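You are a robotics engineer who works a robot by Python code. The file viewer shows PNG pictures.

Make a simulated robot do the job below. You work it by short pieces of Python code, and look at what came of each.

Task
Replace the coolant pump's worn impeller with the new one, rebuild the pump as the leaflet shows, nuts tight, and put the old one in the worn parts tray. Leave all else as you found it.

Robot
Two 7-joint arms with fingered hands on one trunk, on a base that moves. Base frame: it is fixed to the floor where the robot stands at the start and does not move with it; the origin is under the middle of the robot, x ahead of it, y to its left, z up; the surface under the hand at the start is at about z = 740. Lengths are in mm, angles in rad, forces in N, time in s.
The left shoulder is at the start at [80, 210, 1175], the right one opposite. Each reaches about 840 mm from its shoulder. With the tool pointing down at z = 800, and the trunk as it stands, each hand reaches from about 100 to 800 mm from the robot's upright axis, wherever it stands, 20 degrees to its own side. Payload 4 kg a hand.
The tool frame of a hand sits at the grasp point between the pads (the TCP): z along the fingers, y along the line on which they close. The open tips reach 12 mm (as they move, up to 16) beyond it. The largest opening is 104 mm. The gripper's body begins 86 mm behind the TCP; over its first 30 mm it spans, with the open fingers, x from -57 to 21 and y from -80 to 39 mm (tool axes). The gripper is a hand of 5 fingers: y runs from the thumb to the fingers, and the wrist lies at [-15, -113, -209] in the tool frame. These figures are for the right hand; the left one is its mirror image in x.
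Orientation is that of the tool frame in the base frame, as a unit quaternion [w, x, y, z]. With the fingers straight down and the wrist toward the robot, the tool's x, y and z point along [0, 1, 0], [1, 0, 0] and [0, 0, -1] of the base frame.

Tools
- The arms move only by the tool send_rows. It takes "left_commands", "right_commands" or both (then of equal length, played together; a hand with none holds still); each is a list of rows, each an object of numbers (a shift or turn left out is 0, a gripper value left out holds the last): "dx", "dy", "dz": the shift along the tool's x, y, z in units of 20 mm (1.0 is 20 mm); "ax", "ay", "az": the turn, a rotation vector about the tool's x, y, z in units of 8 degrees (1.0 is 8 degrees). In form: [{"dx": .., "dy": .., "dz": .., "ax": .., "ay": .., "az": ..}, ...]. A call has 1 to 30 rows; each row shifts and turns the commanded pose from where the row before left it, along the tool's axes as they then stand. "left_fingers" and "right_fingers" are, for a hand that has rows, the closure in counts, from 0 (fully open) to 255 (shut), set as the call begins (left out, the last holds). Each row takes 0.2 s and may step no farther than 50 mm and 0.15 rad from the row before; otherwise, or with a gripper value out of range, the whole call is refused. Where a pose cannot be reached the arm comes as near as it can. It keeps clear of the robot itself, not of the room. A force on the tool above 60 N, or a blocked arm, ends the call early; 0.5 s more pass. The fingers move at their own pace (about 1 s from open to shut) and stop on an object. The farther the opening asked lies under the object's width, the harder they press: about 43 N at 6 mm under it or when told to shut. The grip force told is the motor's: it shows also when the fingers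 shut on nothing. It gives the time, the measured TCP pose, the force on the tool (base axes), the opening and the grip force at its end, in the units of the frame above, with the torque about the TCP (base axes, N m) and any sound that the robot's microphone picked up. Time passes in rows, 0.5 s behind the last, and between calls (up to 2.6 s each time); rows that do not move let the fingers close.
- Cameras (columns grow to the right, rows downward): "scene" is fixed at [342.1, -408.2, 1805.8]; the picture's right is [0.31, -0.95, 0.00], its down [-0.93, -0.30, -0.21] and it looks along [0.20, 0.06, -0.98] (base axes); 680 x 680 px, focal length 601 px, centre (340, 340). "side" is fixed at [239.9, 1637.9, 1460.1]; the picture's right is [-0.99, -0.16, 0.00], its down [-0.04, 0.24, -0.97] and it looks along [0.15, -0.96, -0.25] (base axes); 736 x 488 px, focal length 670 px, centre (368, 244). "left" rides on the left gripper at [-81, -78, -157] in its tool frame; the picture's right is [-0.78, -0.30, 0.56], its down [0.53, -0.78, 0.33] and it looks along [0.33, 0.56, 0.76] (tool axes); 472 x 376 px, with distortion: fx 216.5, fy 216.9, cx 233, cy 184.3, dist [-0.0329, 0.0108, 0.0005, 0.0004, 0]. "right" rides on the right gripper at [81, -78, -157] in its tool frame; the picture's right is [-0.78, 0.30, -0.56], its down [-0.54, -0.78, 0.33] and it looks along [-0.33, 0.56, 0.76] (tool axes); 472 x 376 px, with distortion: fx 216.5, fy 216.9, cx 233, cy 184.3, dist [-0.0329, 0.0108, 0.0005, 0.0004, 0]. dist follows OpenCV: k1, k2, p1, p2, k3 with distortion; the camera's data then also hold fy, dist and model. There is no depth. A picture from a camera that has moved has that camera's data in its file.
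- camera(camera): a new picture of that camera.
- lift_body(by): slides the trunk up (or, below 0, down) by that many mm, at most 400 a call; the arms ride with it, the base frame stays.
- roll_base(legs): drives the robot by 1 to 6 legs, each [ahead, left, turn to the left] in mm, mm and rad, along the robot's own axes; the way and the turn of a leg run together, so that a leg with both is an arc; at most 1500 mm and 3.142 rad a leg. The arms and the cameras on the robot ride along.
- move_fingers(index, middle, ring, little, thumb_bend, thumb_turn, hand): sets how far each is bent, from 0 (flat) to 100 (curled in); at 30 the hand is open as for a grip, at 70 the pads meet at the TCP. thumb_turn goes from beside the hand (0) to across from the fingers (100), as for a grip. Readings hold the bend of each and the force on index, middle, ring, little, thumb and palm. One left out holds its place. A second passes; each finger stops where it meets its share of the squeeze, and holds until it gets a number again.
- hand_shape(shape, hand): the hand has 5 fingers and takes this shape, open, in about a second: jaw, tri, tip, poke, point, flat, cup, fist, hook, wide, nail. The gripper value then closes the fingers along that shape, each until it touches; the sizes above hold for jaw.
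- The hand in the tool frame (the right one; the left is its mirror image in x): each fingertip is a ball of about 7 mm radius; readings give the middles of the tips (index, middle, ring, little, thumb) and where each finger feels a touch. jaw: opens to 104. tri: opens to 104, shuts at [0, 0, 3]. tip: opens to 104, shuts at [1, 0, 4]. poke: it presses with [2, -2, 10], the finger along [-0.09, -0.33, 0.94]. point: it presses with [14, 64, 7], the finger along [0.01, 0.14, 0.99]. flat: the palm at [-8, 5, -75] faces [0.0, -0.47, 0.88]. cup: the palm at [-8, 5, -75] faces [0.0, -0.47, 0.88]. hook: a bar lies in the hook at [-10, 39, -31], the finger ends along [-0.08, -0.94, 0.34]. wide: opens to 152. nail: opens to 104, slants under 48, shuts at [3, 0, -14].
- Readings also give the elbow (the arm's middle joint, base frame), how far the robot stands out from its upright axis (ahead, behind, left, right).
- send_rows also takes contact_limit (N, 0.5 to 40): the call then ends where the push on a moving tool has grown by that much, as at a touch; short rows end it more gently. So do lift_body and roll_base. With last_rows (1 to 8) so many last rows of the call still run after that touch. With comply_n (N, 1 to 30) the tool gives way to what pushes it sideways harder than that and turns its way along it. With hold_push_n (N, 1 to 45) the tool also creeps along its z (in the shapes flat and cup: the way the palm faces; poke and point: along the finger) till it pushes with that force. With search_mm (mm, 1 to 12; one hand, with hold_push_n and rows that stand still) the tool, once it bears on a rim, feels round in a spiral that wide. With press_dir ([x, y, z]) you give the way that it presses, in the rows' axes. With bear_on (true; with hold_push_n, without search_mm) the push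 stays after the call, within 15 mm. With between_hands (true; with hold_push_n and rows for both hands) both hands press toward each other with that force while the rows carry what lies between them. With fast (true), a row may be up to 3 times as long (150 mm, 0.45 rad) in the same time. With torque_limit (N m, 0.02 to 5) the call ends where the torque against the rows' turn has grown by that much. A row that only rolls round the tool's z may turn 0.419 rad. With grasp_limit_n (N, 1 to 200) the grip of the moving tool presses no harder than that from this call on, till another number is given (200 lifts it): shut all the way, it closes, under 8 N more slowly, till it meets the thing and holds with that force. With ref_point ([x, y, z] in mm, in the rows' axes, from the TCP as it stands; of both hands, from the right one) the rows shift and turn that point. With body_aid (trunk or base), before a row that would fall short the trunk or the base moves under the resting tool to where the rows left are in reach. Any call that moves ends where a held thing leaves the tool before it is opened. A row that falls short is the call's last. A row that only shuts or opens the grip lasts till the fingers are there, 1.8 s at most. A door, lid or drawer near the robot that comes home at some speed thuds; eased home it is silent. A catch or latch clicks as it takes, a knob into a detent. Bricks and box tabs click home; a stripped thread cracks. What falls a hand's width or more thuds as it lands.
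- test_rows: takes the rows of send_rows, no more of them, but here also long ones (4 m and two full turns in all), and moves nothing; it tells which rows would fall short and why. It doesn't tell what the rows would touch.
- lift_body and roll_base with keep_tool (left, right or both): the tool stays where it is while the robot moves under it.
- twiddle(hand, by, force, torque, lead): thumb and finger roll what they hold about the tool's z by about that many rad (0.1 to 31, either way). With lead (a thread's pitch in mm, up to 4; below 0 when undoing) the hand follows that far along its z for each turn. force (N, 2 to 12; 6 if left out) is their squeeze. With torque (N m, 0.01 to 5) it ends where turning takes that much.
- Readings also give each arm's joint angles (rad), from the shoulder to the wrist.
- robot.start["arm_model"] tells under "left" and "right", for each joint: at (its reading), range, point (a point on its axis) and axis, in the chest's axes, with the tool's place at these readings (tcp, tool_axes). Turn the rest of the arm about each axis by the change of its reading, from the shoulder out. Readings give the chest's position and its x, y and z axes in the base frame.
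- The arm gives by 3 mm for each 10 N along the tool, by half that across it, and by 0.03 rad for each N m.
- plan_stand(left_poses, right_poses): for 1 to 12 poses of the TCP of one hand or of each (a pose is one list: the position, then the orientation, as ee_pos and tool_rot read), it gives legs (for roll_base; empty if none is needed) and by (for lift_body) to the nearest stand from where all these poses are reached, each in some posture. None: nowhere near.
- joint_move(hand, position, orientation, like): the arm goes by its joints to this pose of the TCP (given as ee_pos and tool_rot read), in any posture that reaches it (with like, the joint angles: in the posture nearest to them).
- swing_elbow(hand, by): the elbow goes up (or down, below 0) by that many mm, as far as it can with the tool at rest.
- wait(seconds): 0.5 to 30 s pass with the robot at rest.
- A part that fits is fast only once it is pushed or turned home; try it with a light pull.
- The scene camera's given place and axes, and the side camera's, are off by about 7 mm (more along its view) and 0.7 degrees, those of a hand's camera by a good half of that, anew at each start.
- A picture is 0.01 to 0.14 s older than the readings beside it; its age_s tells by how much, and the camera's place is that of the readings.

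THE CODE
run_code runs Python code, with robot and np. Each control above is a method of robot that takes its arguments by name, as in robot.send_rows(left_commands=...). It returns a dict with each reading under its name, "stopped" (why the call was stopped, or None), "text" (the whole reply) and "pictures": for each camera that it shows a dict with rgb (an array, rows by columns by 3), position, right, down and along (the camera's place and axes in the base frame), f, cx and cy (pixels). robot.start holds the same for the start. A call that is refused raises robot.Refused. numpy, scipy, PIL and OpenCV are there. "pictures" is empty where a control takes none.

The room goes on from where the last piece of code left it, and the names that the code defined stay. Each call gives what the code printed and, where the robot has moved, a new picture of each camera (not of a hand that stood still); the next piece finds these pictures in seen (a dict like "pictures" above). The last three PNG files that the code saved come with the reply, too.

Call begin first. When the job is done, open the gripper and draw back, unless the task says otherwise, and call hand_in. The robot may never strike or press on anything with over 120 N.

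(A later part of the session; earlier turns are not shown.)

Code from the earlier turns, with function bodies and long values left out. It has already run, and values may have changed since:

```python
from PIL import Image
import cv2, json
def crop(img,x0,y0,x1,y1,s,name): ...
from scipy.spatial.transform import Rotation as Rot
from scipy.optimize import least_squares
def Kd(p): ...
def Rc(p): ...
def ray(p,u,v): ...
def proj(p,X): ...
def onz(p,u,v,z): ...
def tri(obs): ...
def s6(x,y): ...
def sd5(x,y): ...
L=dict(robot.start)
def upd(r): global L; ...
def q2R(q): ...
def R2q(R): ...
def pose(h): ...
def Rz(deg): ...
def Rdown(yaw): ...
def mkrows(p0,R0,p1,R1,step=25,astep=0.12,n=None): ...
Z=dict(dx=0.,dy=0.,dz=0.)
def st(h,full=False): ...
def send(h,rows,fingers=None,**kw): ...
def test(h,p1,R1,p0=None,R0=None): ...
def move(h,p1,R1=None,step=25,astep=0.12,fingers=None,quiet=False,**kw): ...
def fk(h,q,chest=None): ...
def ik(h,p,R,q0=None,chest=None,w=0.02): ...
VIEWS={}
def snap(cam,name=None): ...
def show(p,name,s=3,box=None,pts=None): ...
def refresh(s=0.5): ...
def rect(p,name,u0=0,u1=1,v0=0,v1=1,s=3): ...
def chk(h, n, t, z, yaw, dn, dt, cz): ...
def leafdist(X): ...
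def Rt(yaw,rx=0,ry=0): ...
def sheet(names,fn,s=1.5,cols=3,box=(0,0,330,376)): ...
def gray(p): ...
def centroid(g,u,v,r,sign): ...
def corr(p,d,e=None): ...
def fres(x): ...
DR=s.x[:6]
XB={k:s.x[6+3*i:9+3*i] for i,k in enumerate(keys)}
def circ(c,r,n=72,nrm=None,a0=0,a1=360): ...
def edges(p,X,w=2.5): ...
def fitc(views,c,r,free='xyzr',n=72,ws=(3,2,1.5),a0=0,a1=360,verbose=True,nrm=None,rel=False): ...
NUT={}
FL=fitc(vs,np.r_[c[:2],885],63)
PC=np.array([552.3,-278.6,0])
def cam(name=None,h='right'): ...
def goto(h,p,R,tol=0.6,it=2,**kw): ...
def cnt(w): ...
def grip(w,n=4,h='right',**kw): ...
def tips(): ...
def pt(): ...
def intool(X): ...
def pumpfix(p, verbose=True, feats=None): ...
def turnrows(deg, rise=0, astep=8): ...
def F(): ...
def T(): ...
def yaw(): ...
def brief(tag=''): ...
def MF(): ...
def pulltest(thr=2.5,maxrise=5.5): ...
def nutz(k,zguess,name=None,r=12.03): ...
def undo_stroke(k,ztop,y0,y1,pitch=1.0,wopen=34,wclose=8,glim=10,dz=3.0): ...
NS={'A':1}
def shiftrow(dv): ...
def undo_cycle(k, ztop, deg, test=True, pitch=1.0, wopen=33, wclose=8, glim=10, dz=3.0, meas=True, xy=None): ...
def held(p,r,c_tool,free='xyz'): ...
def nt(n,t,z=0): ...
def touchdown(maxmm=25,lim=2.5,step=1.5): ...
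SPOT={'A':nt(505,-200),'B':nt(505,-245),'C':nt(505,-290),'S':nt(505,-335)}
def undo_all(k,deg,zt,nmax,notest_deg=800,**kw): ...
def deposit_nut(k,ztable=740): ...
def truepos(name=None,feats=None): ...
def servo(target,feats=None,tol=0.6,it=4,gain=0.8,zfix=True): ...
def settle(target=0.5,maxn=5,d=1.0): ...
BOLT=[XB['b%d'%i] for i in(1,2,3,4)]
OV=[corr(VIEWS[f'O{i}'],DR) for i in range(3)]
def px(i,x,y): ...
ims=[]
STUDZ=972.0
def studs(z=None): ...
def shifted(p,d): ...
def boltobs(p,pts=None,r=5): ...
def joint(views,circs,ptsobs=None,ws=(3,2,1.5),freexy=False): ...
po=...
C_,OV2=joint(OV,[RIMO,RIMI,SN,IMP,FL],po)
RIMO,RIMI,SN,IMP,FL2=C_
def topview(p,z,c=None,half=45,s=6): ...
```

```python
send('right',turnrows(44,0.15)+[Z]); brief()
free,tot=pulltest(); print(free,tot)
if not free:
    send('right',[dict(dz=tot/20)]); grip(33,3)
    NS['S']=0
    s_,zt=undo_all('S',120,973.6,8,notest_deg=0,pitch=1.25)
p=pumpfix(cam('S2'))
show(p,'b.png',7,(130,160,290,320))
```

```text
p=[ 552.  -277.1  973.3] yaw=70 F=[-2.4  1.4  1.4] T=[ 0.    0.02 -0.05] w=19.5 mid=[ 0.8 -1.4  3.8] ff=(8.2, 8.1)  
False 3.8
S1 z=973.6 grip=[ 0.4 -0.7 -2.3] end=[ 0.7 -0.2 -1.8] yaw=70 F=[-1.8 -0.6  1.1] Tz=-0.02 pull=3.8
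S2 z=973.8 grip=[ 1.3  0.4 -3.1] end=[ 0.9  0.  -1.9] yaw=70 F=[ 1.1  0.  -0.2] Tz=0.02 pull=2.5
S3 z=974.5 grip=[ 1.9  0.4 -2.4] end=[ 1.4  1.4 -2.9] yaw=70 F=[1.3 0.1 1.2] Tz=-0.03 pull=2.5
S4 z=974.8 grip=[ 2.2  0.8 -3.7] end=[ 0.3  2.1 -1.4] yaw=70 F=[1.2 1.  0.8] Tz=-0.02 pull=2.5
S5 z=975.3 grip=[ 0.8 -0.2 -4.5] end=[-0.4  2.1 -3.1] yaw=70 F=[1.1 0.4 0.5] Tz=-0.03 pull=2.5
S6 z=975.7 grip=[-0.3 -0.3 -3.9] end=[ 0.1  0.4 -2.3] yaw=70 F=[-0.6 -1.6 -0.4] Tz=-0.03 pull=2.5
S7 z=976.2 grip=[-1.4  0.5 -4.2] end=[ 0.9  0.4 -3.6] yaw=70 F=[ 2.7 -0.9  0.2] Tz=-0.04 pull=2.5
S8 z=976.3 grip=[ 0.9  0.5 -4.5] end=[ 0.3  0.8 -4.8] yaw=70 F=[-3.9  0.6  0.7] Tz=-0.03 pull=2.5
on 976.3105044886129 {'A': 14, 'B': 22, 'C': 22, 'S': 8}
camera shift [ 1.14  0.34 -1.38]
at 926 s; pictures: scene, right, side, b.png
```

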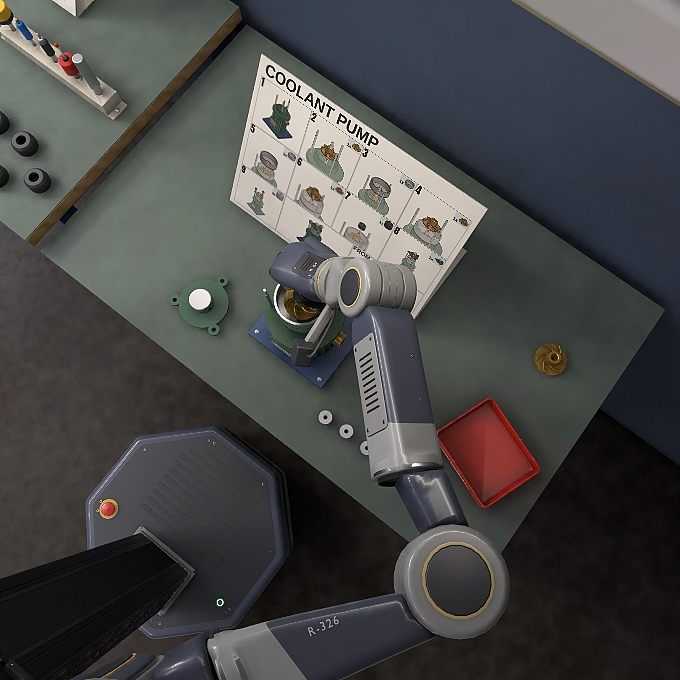

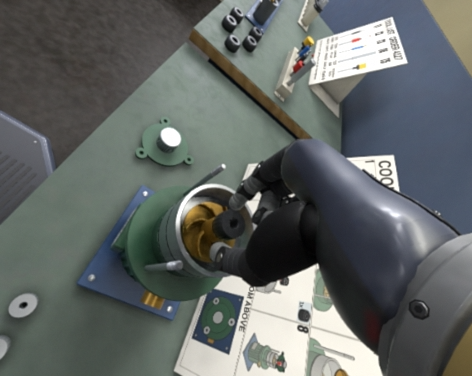

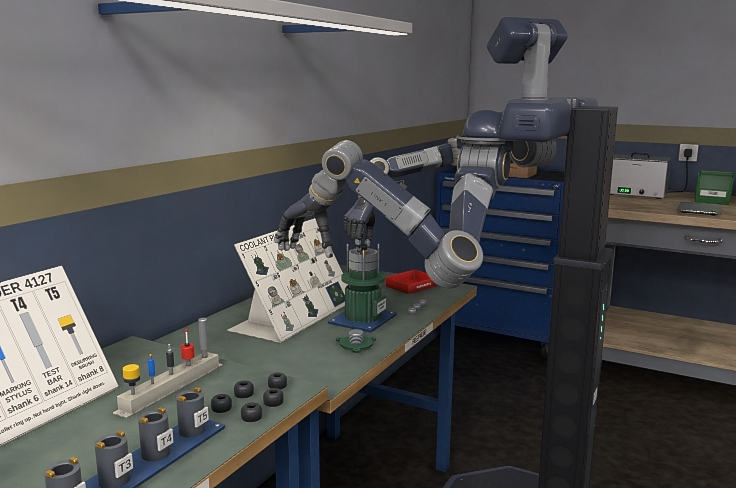

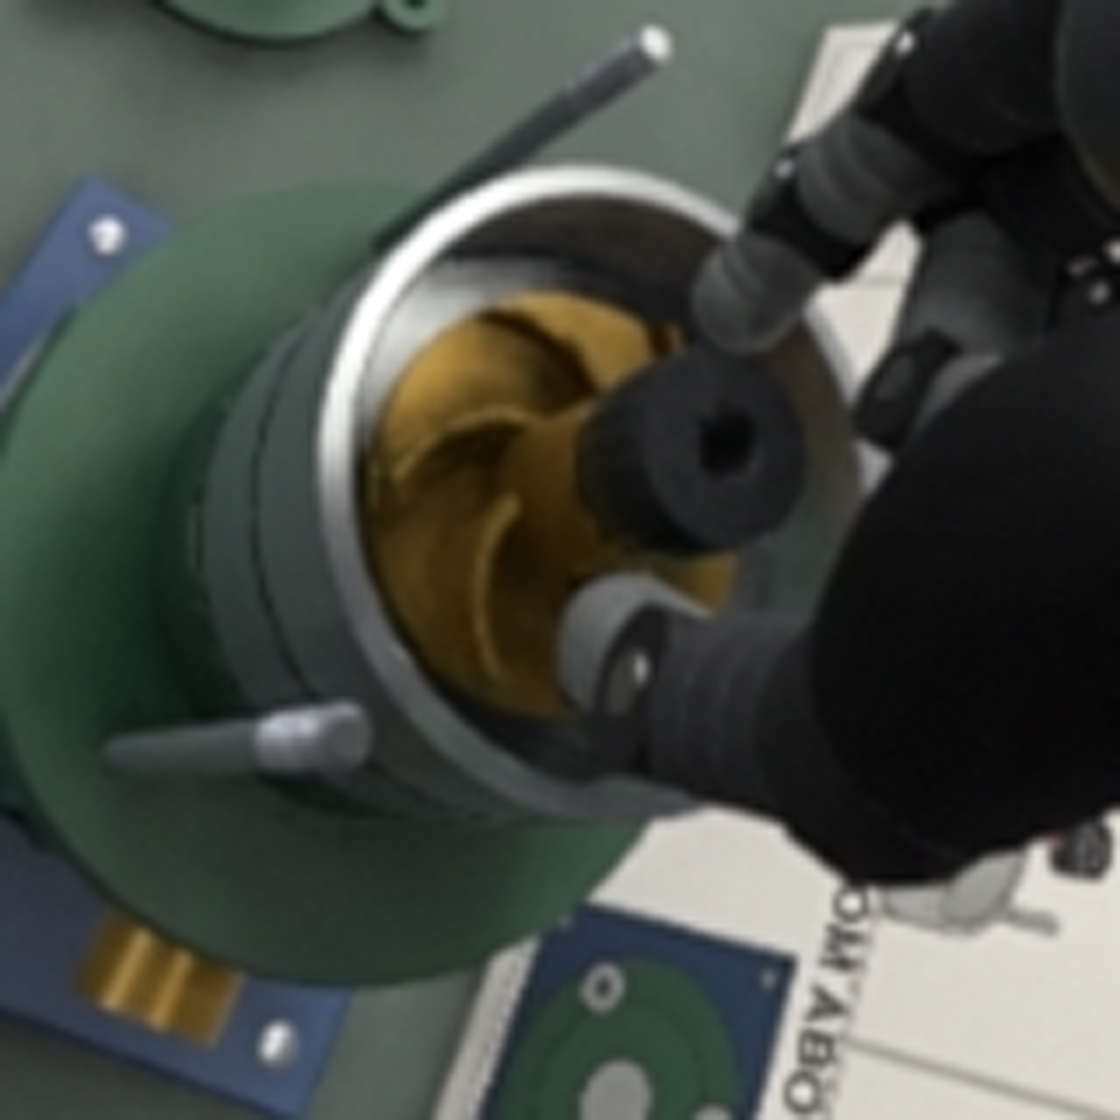

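```python
s_,zt=undo_all('S',120,zt,10,notest_deg=0,pitch=1.25)
if s_=='free': deposit_nut('S')
```

```text
S9 z=976.8 grip=[ 0.   0.2 -4.2] end=[ 0.  -0.1 -4. ] yaw=70 F=[0.4 0.7 0.4] Tz=-0.05 pull=2.5
S10 z=977.2 grip=[ 0.5 -0.7 -3.9] end=[-0.3  0.7 -3.9] yaw=70 F=[ 2.2 -0.6 -0.3] Tz=-0.02 pull=5.1
S11 z=977.8 grip=[ 0.8 -0.3 -3.9] end=[ 1.4  1.6 -3.5] yaw=70 F=[ 3.3 -0.1  0.4] Tz=-0.01 pull=2.5
S12 z=978.0 grip=[-0.6 -0.2 -4.2] end=[-1.  -1.  -2.7] yaw=70 F=[ 2.4 -0.4 -0.3] Tz=-0.03 pull=2.5
 FREE p=[ 553.1 -279.6  981.6] yaw=70 F=[-0.2  0.8 -0.4] T=[-0.04  0.   -0.05] w=19.4 mid=[ 0.  -0.5  3.4] ff=(8.0, 8.0)  
free 977.8736149878783 {'A': 14, 'B': 22, 'C': 22, 'S': 13}
lift p=[ 552.5 -278.6 1028.5] yaw=70 F=[-0.2  0.   0.2] T=[ 0.   -0.01  0.01] w=19.4 mid=[ 0.  -0.5  3.4] ff=(8.1, 8.0)  
right t=995.6 p=[ 365.5 -485.   767.5] z=[ 0.  0. -1.] yaw=-0.0 F=[0.5, -0.1, -1.0] T=[0.0, 0.0, -0.03] w=19.9 g=9.9 ff=[8.1, 0.1, 0.1, 0.0, 7.9, 0.0] stop=None
down touch p=[ 364.9 -485.9  751.4] yaw=0 F=[-0.4 -0.8 -0.2] T=[ 0.   -0.02 -0.03] w=20.3 mid=[ 0.4 -0.1  2.6] ff=(8.4, 8.2)  
fit [ 359.2  -482.34  756.     12.03] med 0.28 n 48
at 1006 s; pictures: scene, right, side, a.png
```

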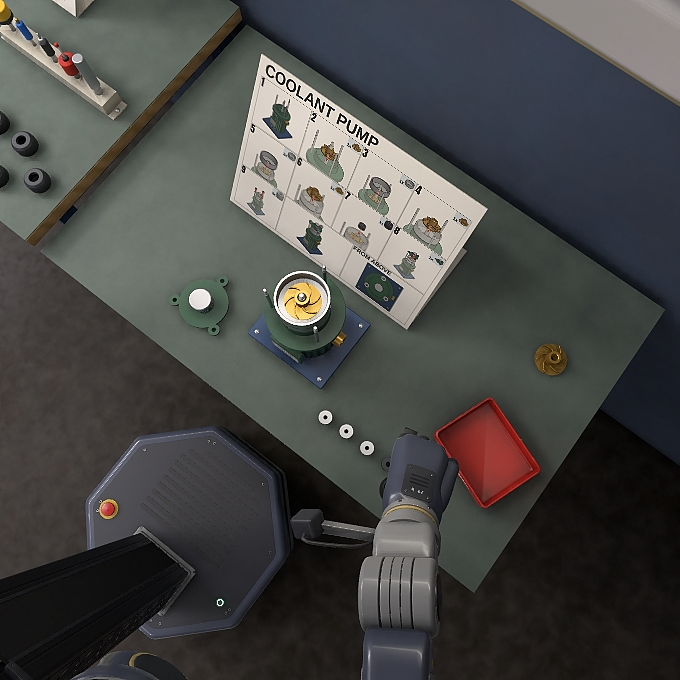

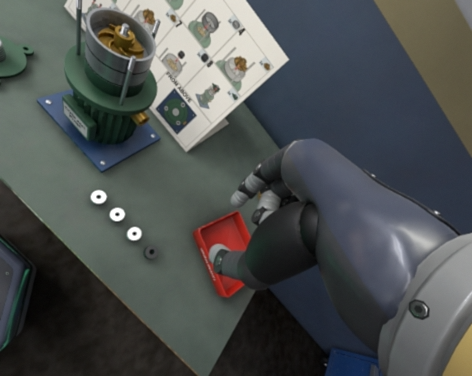

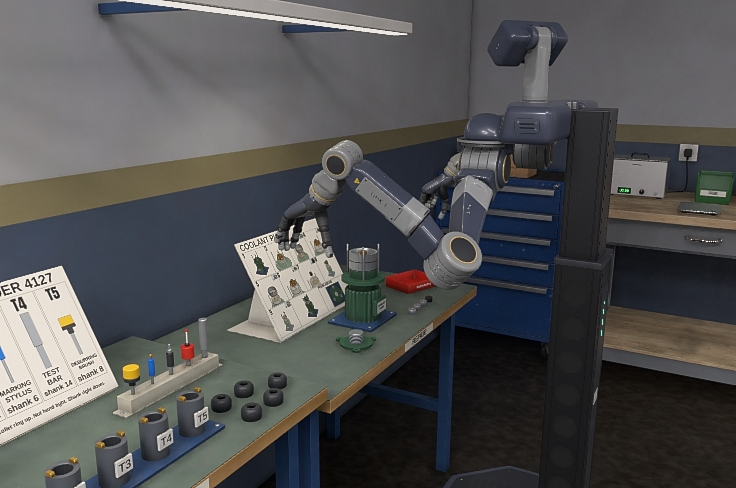

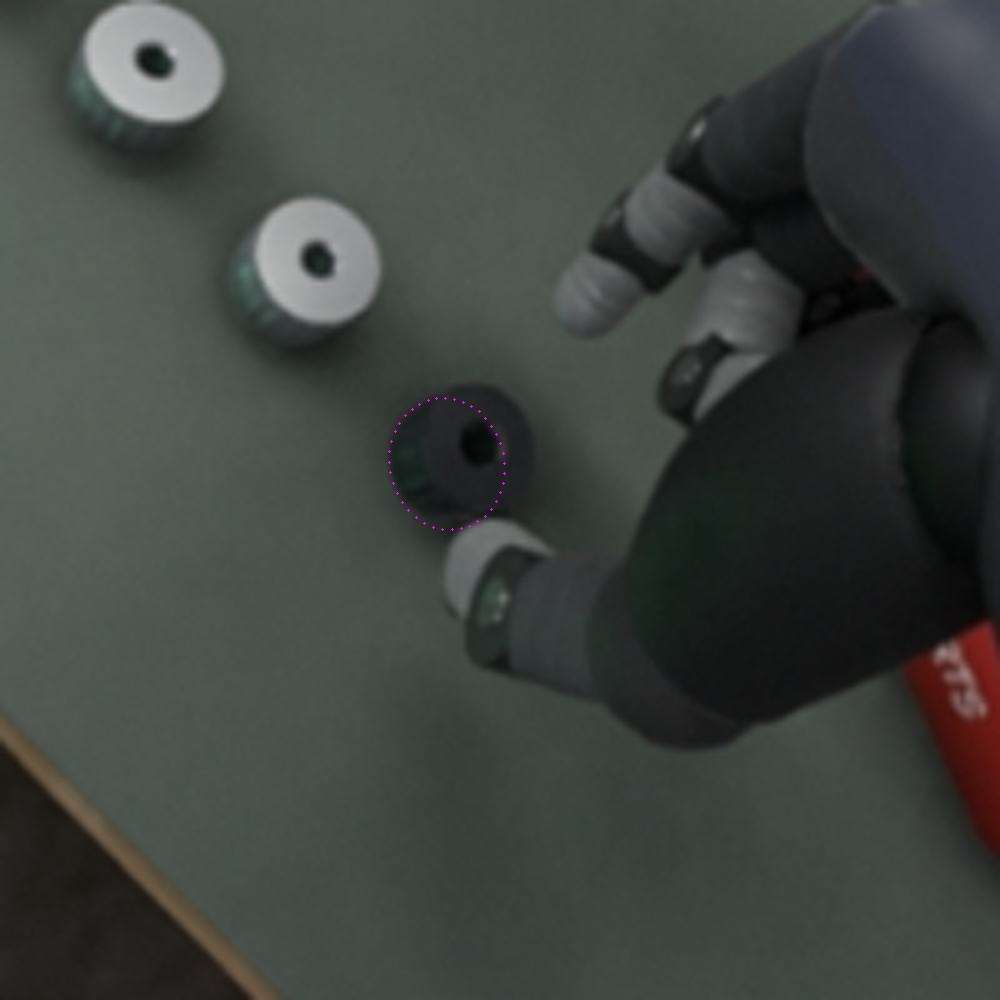

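```python
SPOT['S']=np.array([365.,-486,0])
def look3(tag,ztop=965,views=((0,(72,-55,20)),(45,(55,-10,35)),(-35,(40,0,35))),c=None,zmin=1000):
    c=PC if c is None else c
    out=[]
    for i,(y,off) in enumerate(views):
        R=Rdown(y); p=np.r_[c[:2],ztop]-R@np.array(off,float); p[2]=max(p[2],zmin)
        move('right',p,R,quiet=True); refresh(0.7); out.append(cam(f'{tag}{i}'))
    return out
def tiles(ims,fn,cols=2):
    h=max(i.shape[0] for i in ims);w=max(i.shape[1] for i in ims)
    ims=[np.pad(i,((0,h-i.shape[0]),(0,w-i.shape[1]),(0,0))) for i in ims]
    while len(ims)%cols: ims.append(ims[0]*0)
    Image.fromarray(np.vstack([np.hstack(ims[i:i+cols]) for i in range(0,len(ims),cols)])).save(fn)
def zoom(p,X,half=50,s=7,circs=None,pts=None):
    c_=proj(p,X)[0]; P_=[proj(p,circ(f[:3],f[3],40)) for f in (circs or [])]+([proj(p,pts)] if pts is not None else [])
    return show(p,'tmp_.bmp',s,(c_[0]-half,c_[1]-half,c_[0]+half,c_[1]+half),np.vstack(P_) if P_ else None)
move('right',PC+[-40,-90,1030],Rdown(0),quiet=True)
V=look3('I3_',zmin=995)
V=[pumpfix(p) for p in V]
tiles([zoom(p,PC+[0,0,950],45,8) for p in V]+[topview(V[0],957,half=30,s=12)],'a.png')
```

```text
camera shift [0.26 1.31 0.65]
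camera shift [-0.36 -0.43 -0.29]
camera shift [-1.18  0.88 -0.69]
at 1017 s; pictures: scene, right, side, a.png
```

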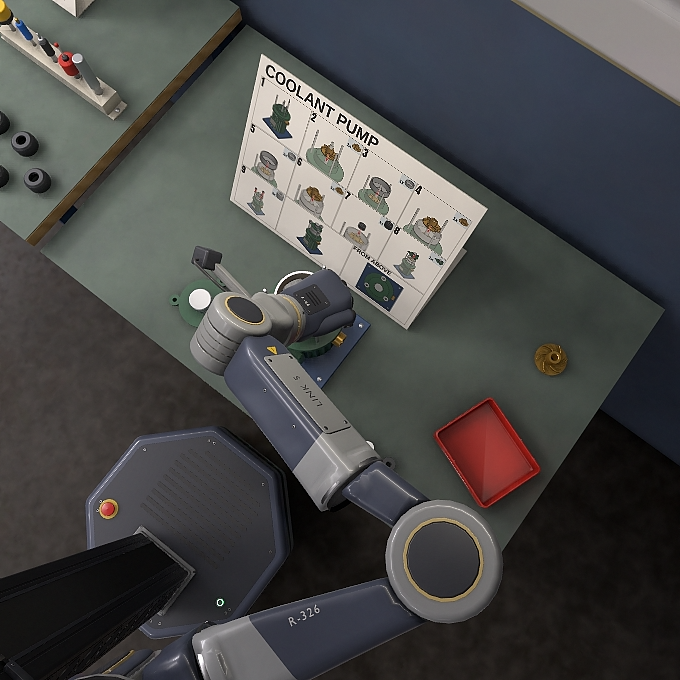

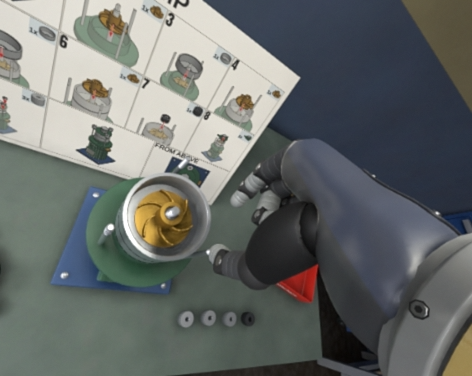

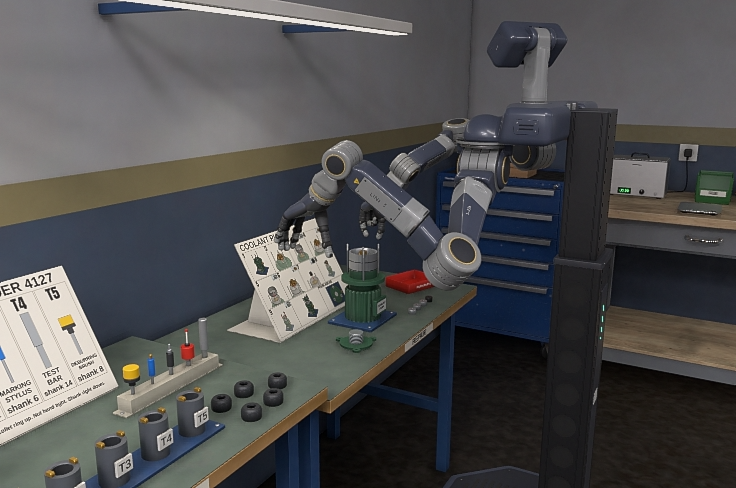

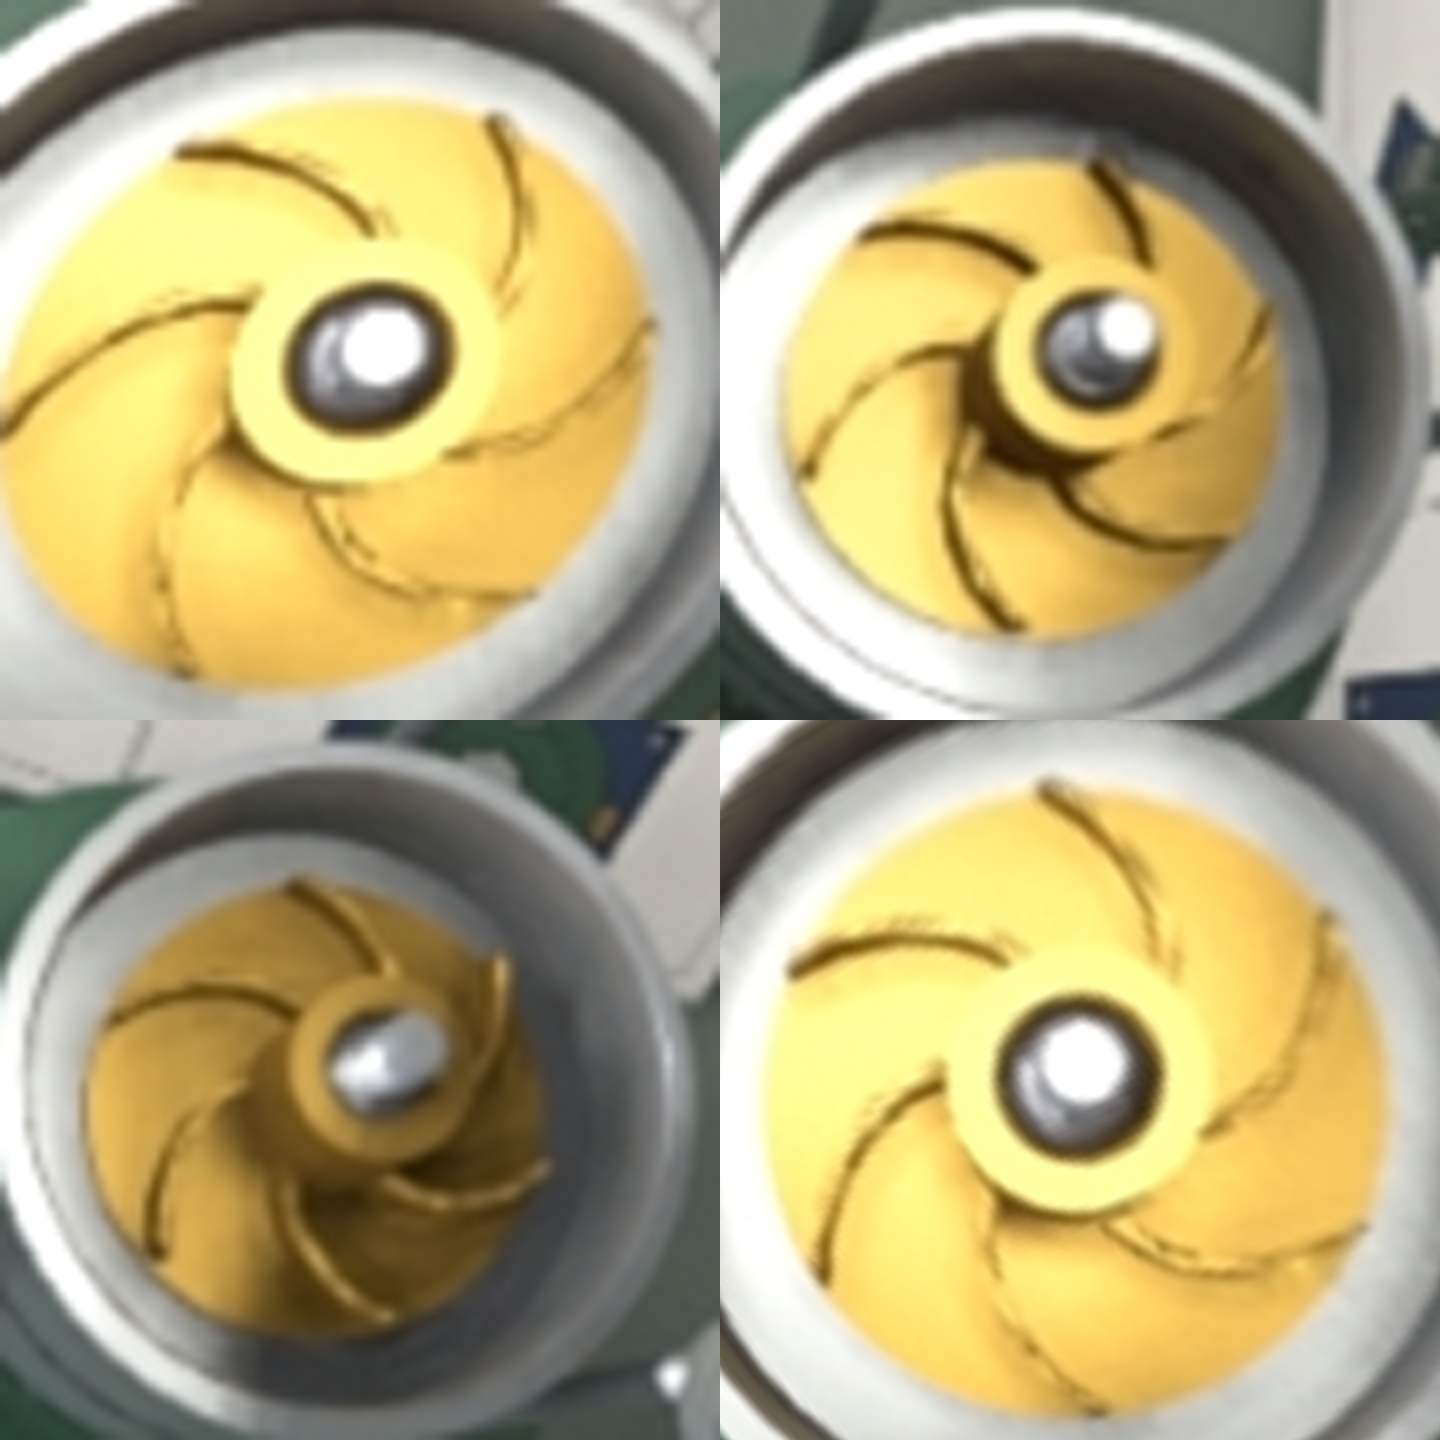

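```python
HUB=fitc(V,PC+[0,0,957],11,ws=(2,1.5,1.5)); BORE=fitc(V[:2],PC+[0,0,957],6.8,ws=(1.5,1.5)); fitc(V,PC+[0,0,970.5],3.5,ws=(1.5,1.5))
move('right',PC+[0,0,1015],Rdown(10),quiet=True)
r=upd(robot.hand_shape(shape='tri',hand='right')); grip(34,6,grasp_limit_n=10)
goto('right',PC+[0,0,990],Rdown(10)); st('right',True)
r=move('right',PC+[0,0,959],Rdown(10),step=4,contact_limit=3); refresh()
p=servo(PC+[0,0,957.5],tol=0.8); st('right',True)
tiles([zoom(p,PC+[0,0,950],70,7,circs=[HUB,RIMO])],'a.png',1)
```

```text
fit [ 552.31 -278.62  957.62   11.08] med 0.11 n 201
fit [ 552.38 -278.51  957.32    7.02] med 0.06 n 142
fit [ 552.41 -278.66  968.64    3.23] med 0.14 n 200
right t=1025.0 p=[ 551.7 -277.6  989.8] z=[-0.  0. -1.] yaw=9.8 F=[-0.1, -0.7, 0.1] T=[-0.03, 0.02, -0.03] w=33.2 g=0.0 ff=[0.1, 0.0, 0.0, 0.0, 0.1, 0.1] stop=None
right t=1025.0 p=[ 551.7 -277.6  989.8] z=[-0.  0. -1.] yaw=9.8 F=[-0.1, -0.7, 0.1] T=[-0.03, 0.02, -0.03] w=33.2 g=0.0 ff=[0.1, 0.0, 0.0, 0.0, 0.1, 0.1] stop=None
  q=[0.483, 1.628, -1.864, 1.67, 1.061, -0.812, 0.948] elbow=[262.4, -537.5, 1285.9] tips=[[8.6, 23.6, 3.2], [-7.5, 23.9, 4.8], [-24.4, -6.7, -54.3], [-36.2, -7.8, -61.9], [0.2, -24.3, 3.1]] bend=[57.0, 57.0, 95.0, 96.0, 57.0, 100.0]
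right t=1027.0 p=[ 553.5 -276.1  959.8] z=[-0. -0. -1.] yaw=9.8 F=[1.5, -0.4, 0.3] T=[0.03, -0.02, 0.03] w=33.2 g=0.1 ff=[0.0, 0.1, 0.0, 0.1, 0.0, 0.1] stop=None
  servo err [-1.59 -2.79 -0.82] shift [ 0.49  0.19 -1.78]
  servo err [ 1.37  0.34 -2.78] shift [-0.67  0.16 -0.42]
  servo err [-1.45 -0.76  0.26] shift [ 1.05 -0.64 -0.26]
  servo err [ 1.95 -0.68 -1.11] shift [-0.65  0.78 -0.19]
right t=1029.6 p=[ 551.  -278.7  958.8] z=[ 0.  0. -1.] yaw=10.0 F=[-1.4, 0.0, 1.4] T=[0.02, -0.06, 0.01] w=32.9 g=0.0 ff=[0.0, 1.9, 0.1, 0.0, 0.1, 0.0] stop=None
  q=[0.478, 1.543, -1.906, 1.641, 0.958, -0.782, 0.974] elbow=[265.7, -539.8, 1264.8] tips=[[8.6, 23.6, 3.2], [-8.9, 23.7, 4.0], [-24.4, -6.7, -54.3], [-36.2, -7.8, -61.9], [0.2, -24.3, 3.1]] bend=[57.0, 57.0, 95.0, 96.0, 57.0, 100.0]
at 1030 s; pictures: scene, right, side, a.png
```

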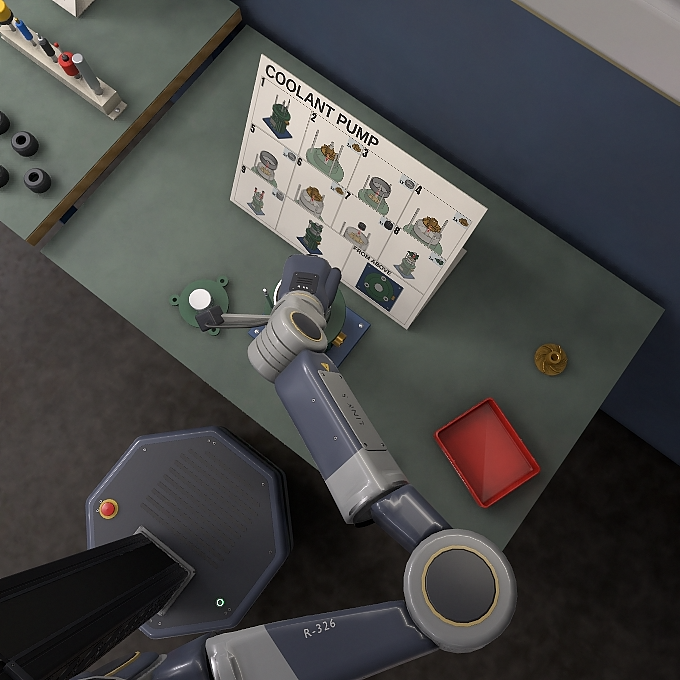

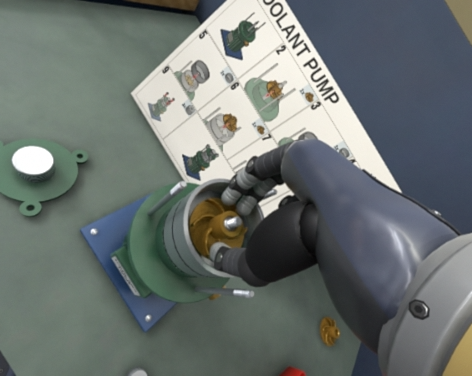

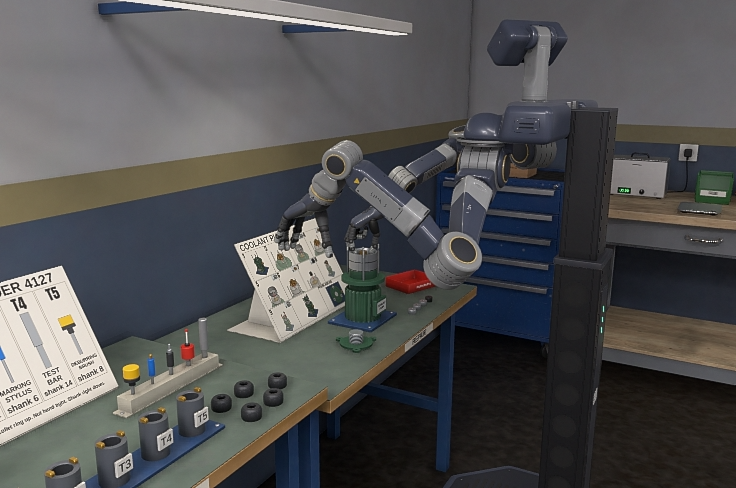

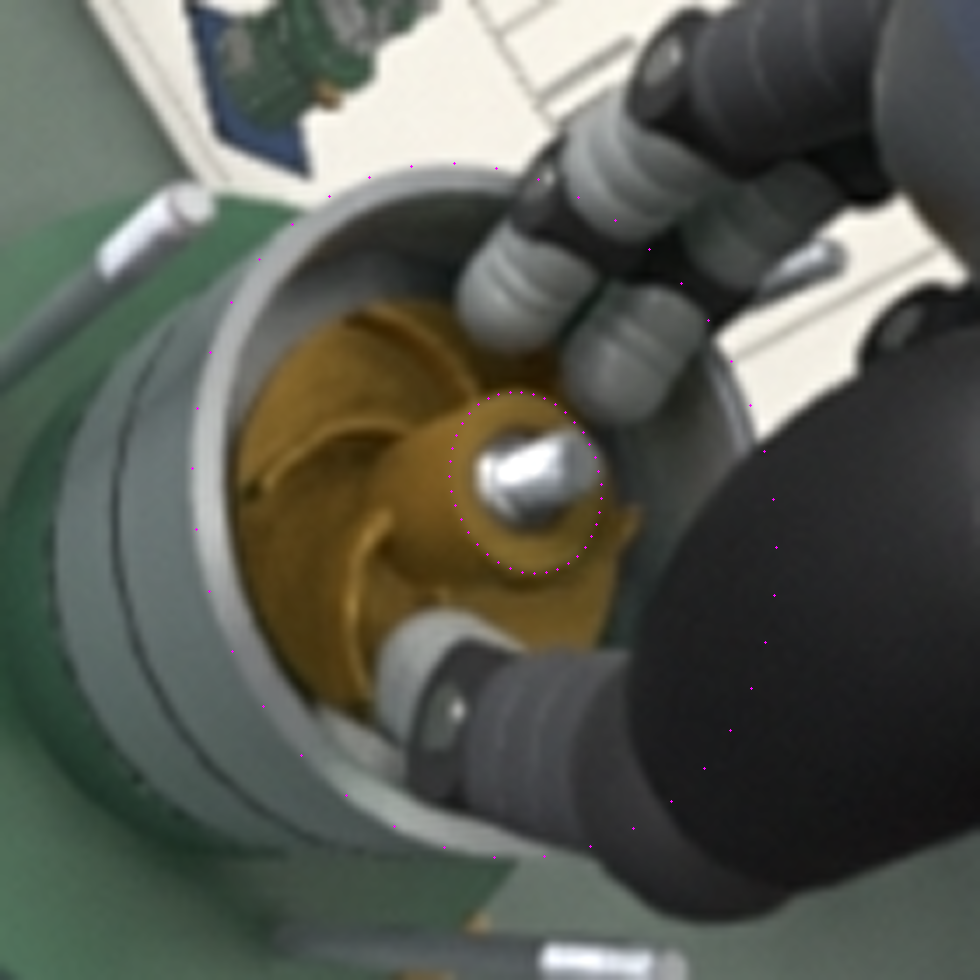

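```python
send('right',[Z]*5,fingers=cnt(6),grasp_limit_n=10); st('right',True); print([l for l in L['text'].split('\n') if 'right_touch' in l])
p=pumpfix(cam('I3g'))
for i in range(5):
    send('right',[dict(dz=-0.1)]*3+[Z]*2,contact_limit=4); brief('lift')
    if L['stopped']: break
p2=pumpfix(cam('I3l'),feats=[RIMO,RIMI,FL2]); st('right',True)
tiles([zoom(p,PC+[0,0,950],60,6),zoom(p2,PC+[0,0,965],60,6)],'a.png',2)
```

```text
right t=1031.6 p=[ 552.3 -279.   956.9] z=[ 0.  0. -1.] yaw=10.0 F=[0.3, 0.2, 1.0] T=[0.03, -0.04, 0.03] w=13.0 g=7.0 ff=[4.5, 3.1, 0.1, 0.0, 6.6, 0.0] stop=None
  q=[0.478, 1.543, -1.906, 1.639, 0.958, -0.782, 0.974] elbow=[265.7, -539.8, 1264.8] tips=[[9.2, 13.4, 4.0], [-8.9, 13.3, 4.3], [-24.6, -6.3, -63.8], [-35.9, -5.8, -69.7], [0.2, -15.1, 3.2]] bend=[65.0, 65.0, 100.0, 100.0, 64.0, 100.0]
['right_touch: [[6.0, 8.8, 3.6], [-4.8, 9.8, 3.8], -, -, [0.3, -9.8, 2.9]]']
camera shift [-0.52  0.16 -0.25]
lift p=[ 553.  -278.3  962.3] yaw=10 F=[-1.4 -0.7 -1.3] T=[-0.03  0.02  0.  ] w=13.0 mid=[ 4.1 -1.   4.4] ff=(4.2, 6.6)  
lift p=[ 551.9 -278.2  969.1] yaw=10 F=[ 0.1 -0.5 -2. ] T=[-0.01  0.01 -0.02] w=13.0 mid=[ 4.1 -1.   4.4] ff=(4.4, 6.5)  
lift p=[ 552.8 -280.4  975.8] yaw=10 F=[ 0.4  0.8 -1.3] T=[0.   0.04 0.03] w=12.9 mid=[ 5.2 -1.1  3.9] ff=(6.5, 8.6)  
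lift p=[ 552.5 -281.2  980.5] yaw=10 F=[ 0.3 -0.3 -1.2] T=[-0.04  0.01  0.01] w=12.9 mid=[ 5.6 -1.3  3.5] ff=(6.2, 8.8)  
lift p=[ 554.8 -278.5  986.3] yaw=10 F=[-0.2 -0.3 -1.7] T=[0.   0.03 0.  ] w=12.9 mid=[ 5.6 -1.3  3.5] ff=(6.2, 8.7)  
camera shift [-0.68  0.82 -1.16]
right t=1037.8 p=[ 554.8 -278.5  986.3] z=[ 0.  0. -1.] yaw=10.0 F=[-0.2, -0.3, -1.7] T=[0.0, 0.03, 0.0] w=12.9 g=10.1 ff=[6.2, 4.6, 0.1, 0.0, 8.7, 0.1] stop=None
  q=[0.487, 1.637, -1.864, 1.669, 1.073, -0.806, 0.939] elbow=[262.9, -538.8, 1288.1] tips=[[9.6, 12.3, 3.6], [-9.3, 12.7, 2.7], [-25.5, -4.1, -65.6], [-37.2, -5.1, -71.2], [1.5, -14.9, 3.4]] bend=[65.0, 66.0, 100.0, 100.0, 64.0, 100.0]
at 1038 s; pictures: scene, right, side, a.png
```

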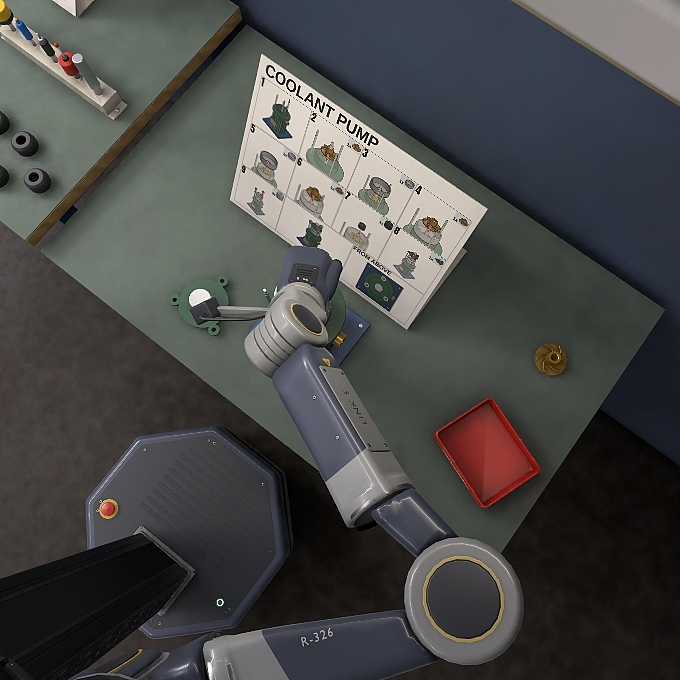

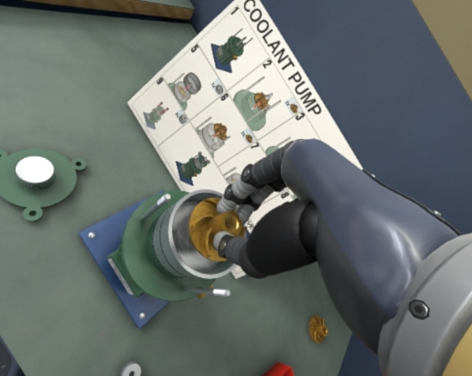

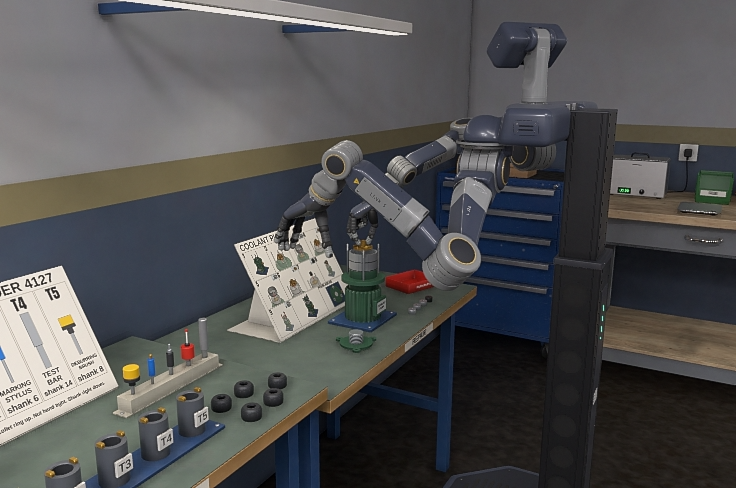

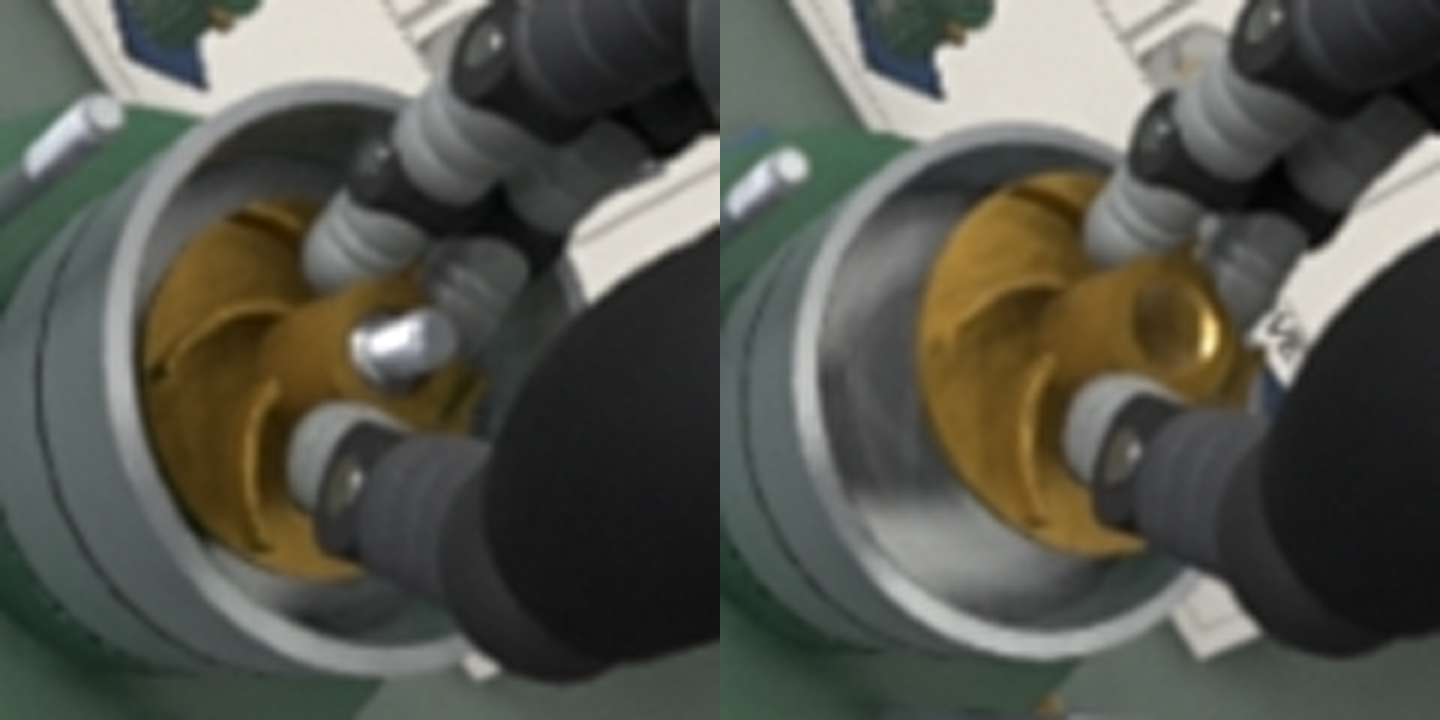

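```python
def carry(dest,yawd,zsafe=1040,zlow=800,step=22):
    p0=pose('right')[0]
    if p0[2]<zsafe-3: move('right',np.r_[p0[:2],zsafe],quiet=True,step=step)
    move('right',np.r_[dest[:2],zsafe],Rdown(yawd),quiet=True,step=step)
    move('right',np.r_[dest[:2],zlow+15],Rdown(yawd),quiet=True,step=step)
    goto('right',np.r_[dest[:2],zlow],Rdown(yawd),tol=2,it=1)
send('right',[dict(dz=-0.15)]*7+[dict(dz=-0.4)]*4,contact_limit=4); brief('lift')
SPOT['I3']=nt(510,-405)
carry(SPOT['I3'],0,zlow=780)
cam('I3c')
touchdown(25,lim=2.5); send('right',[Z]*3); settle(0.0)
cam('I3d')
grip(36,5); send('right',[dict(dz=-0.4)]*5); refresh()
p=cam('I3e'); x=fitc([p],np.r_[pose('right')[0][:2],744],29.04,'xy',ws=(5,3,2,1.5)); xh=fitc([p],np.r_[x[:2],765.5],11.08,'z'); SPOT['I3']=xh[:3].copy()
tiles([zoom(corr(VIEWS['I3d'],DR),xh[:3],55,6),zoom(p,xh[:3],55,6,circs=[x,xh])],'a.png',2)
```

```text
lift p=[ 551.9 -279.7 1040.4] yaw=10 F=[ 0.4  0.  -0.7] T=[ 0.02  0.03 -0.04] w=12.9 mid=[ 5.  -1.1  3.2] ff=(6.4, 8.9)  
right t=1049.4 p=[ 345.5 -551.   779.6] z=[ 0.  0. -1.] yaw=0.2 F=[0.6, 1.3, -1.0] T=[-0.01, 0.02, 0.0] w=12.3 g=10.1 ff=[6.5, 4.2, 0.0, 0.0, 8.6, 0.1] stop=None
down touch p=[ 346.6 -551.5  765.4] yaw=0 F=[-0.2  0.9  0.3] T=[0.02 0.02 0.02] w=12.9 mid=[ 4.2 -2.   3.4] ff=(7.8, 9.2)  
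settled p=[ 347.  -551.1  765.5] yaw=0 F=[-0.3 -0.7  1.5] T=[-0.01  0.03 -0.03] w=10.2 mid=[ 5. -2.  4.] ff=(5.9, 9.0)  
fit [ 347.11 -551.57  744.     29.04] med 0.14 n 65
fit [ 347.11 -551.57  764.99   11.08] med 0.11 n 43
at 1059 s; pictures: scene, right, side, a.png
```

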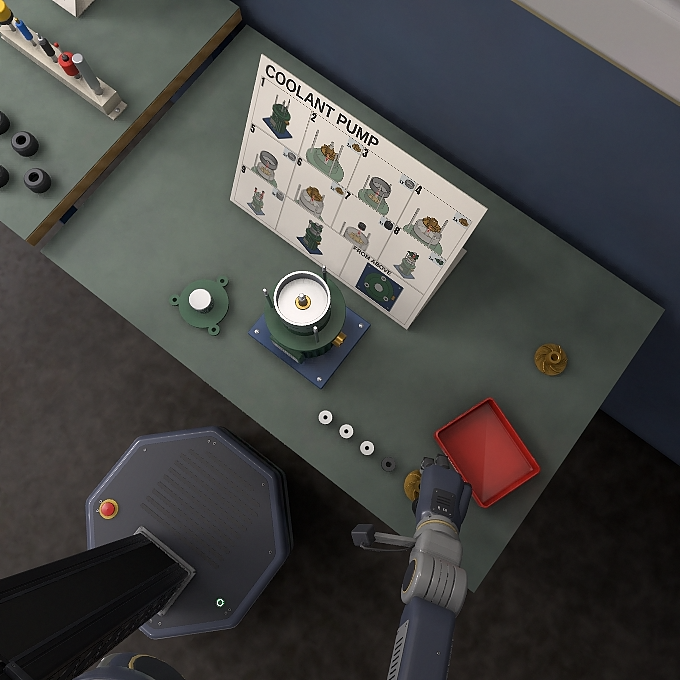

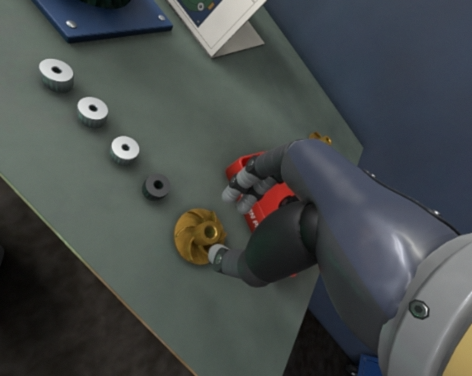

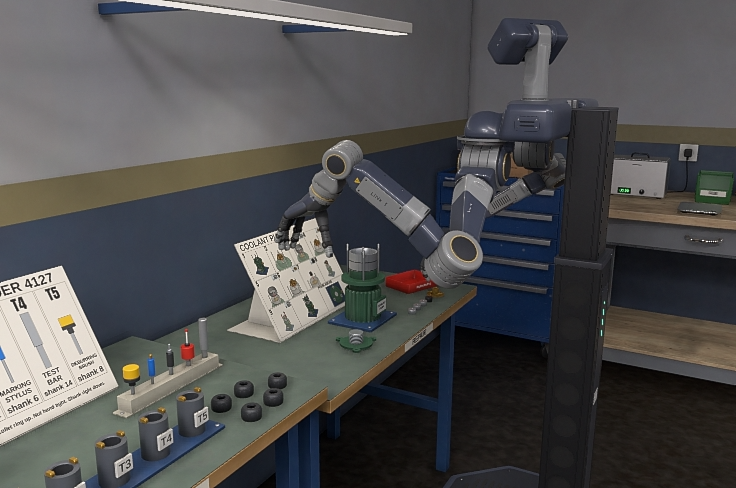

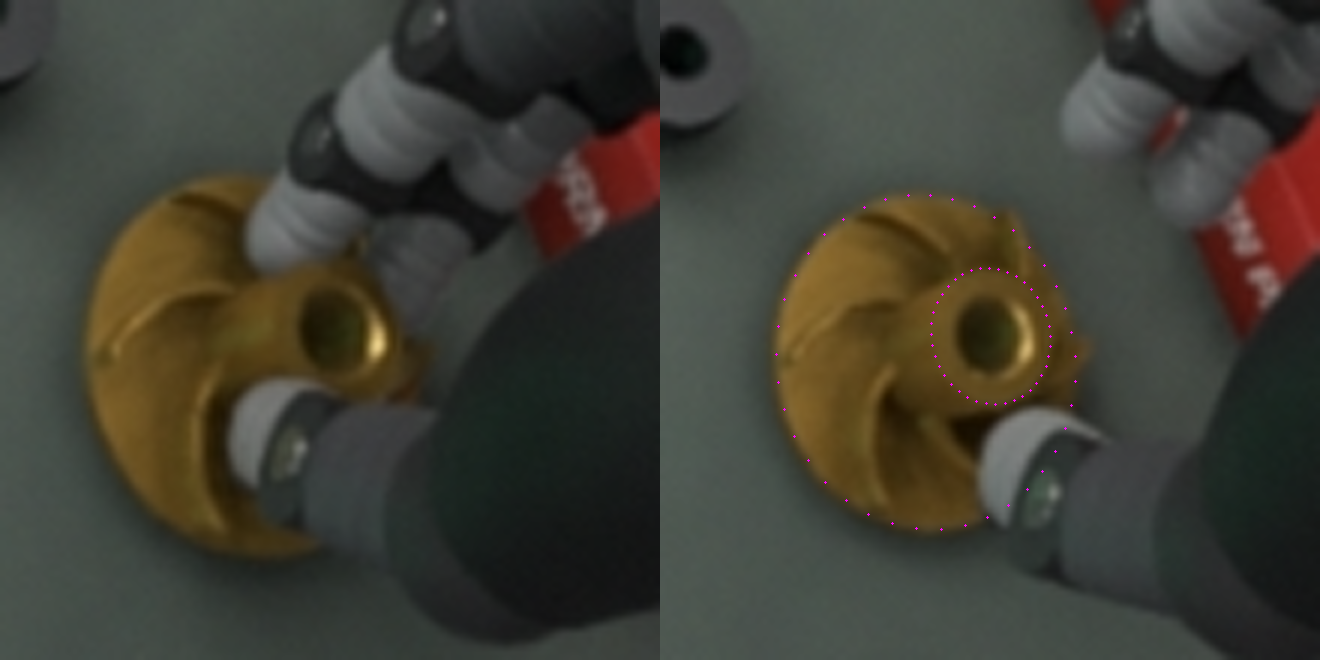

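```python
move('right',np.r_[pose('right')[0][:2],1030],quiet=True)
FEATS=[RIMO,RIMI,FL2]
V=look3('CH2_',zmin=995,views=((0,(72,-55,20)),(45,(55,-10,35)),(-20,(10,10,35))))
V=[pumpfix(p) for p in V]
x=fitc(V,PC+[0,0,932.5],11.08); x2=fitc(V,PC+[0,0,932],13,ws=(1.5,1.5))
tiles([zoom(p,PC+[0,0,945],55,6.5) for p in V],'a.png')
move('right',PC+[0,0,1010],Rdown(10),quiet=True)
grip(104,6); refresh(); st('right',True)
```

```text
camera shift [ 0.25  0.53 -0.12]
camera shift [-0.49 -0.31 -0.36]
camera shift [-1.42  1.05 -0.  ]
fit [ 552.25 -278.63  930.8    12.16] med 0.12 n 210
fit [ 552.25 -278.63  930.79   12.16] med 0.12 n 209
right t=1076.5 p=[ 551.2 -277.2 1009.4] z=[ 0.01  0.   -1.  ] yaw=9.8 F=[-0.5, -0.2, -0.8] T=[0.04, 0.03, 0.0] w=103.9 g=0.0 ff=[0.0, 0.1, 0.0, 0.0, 0.0, 0.1] stop=None
  q=[0.506, 1.58, -1.784, 1.679, 1.051, -0.883, 0.897] elbow=[260.4, -543.6, 1278.9] tips=[[8.8, 58.7, 2.3], [-8.2, 59.9, 4.0], [-24.5, -6.3, -54.9], [-35.3, -8.3, -61.9], [-0.5, -59.5, 2.1]] bend=[30.0, 30.0, 95.0, 96.0, 30.0, 97.0]
at 1077 s; pictures: scene, right, side, a.png
```

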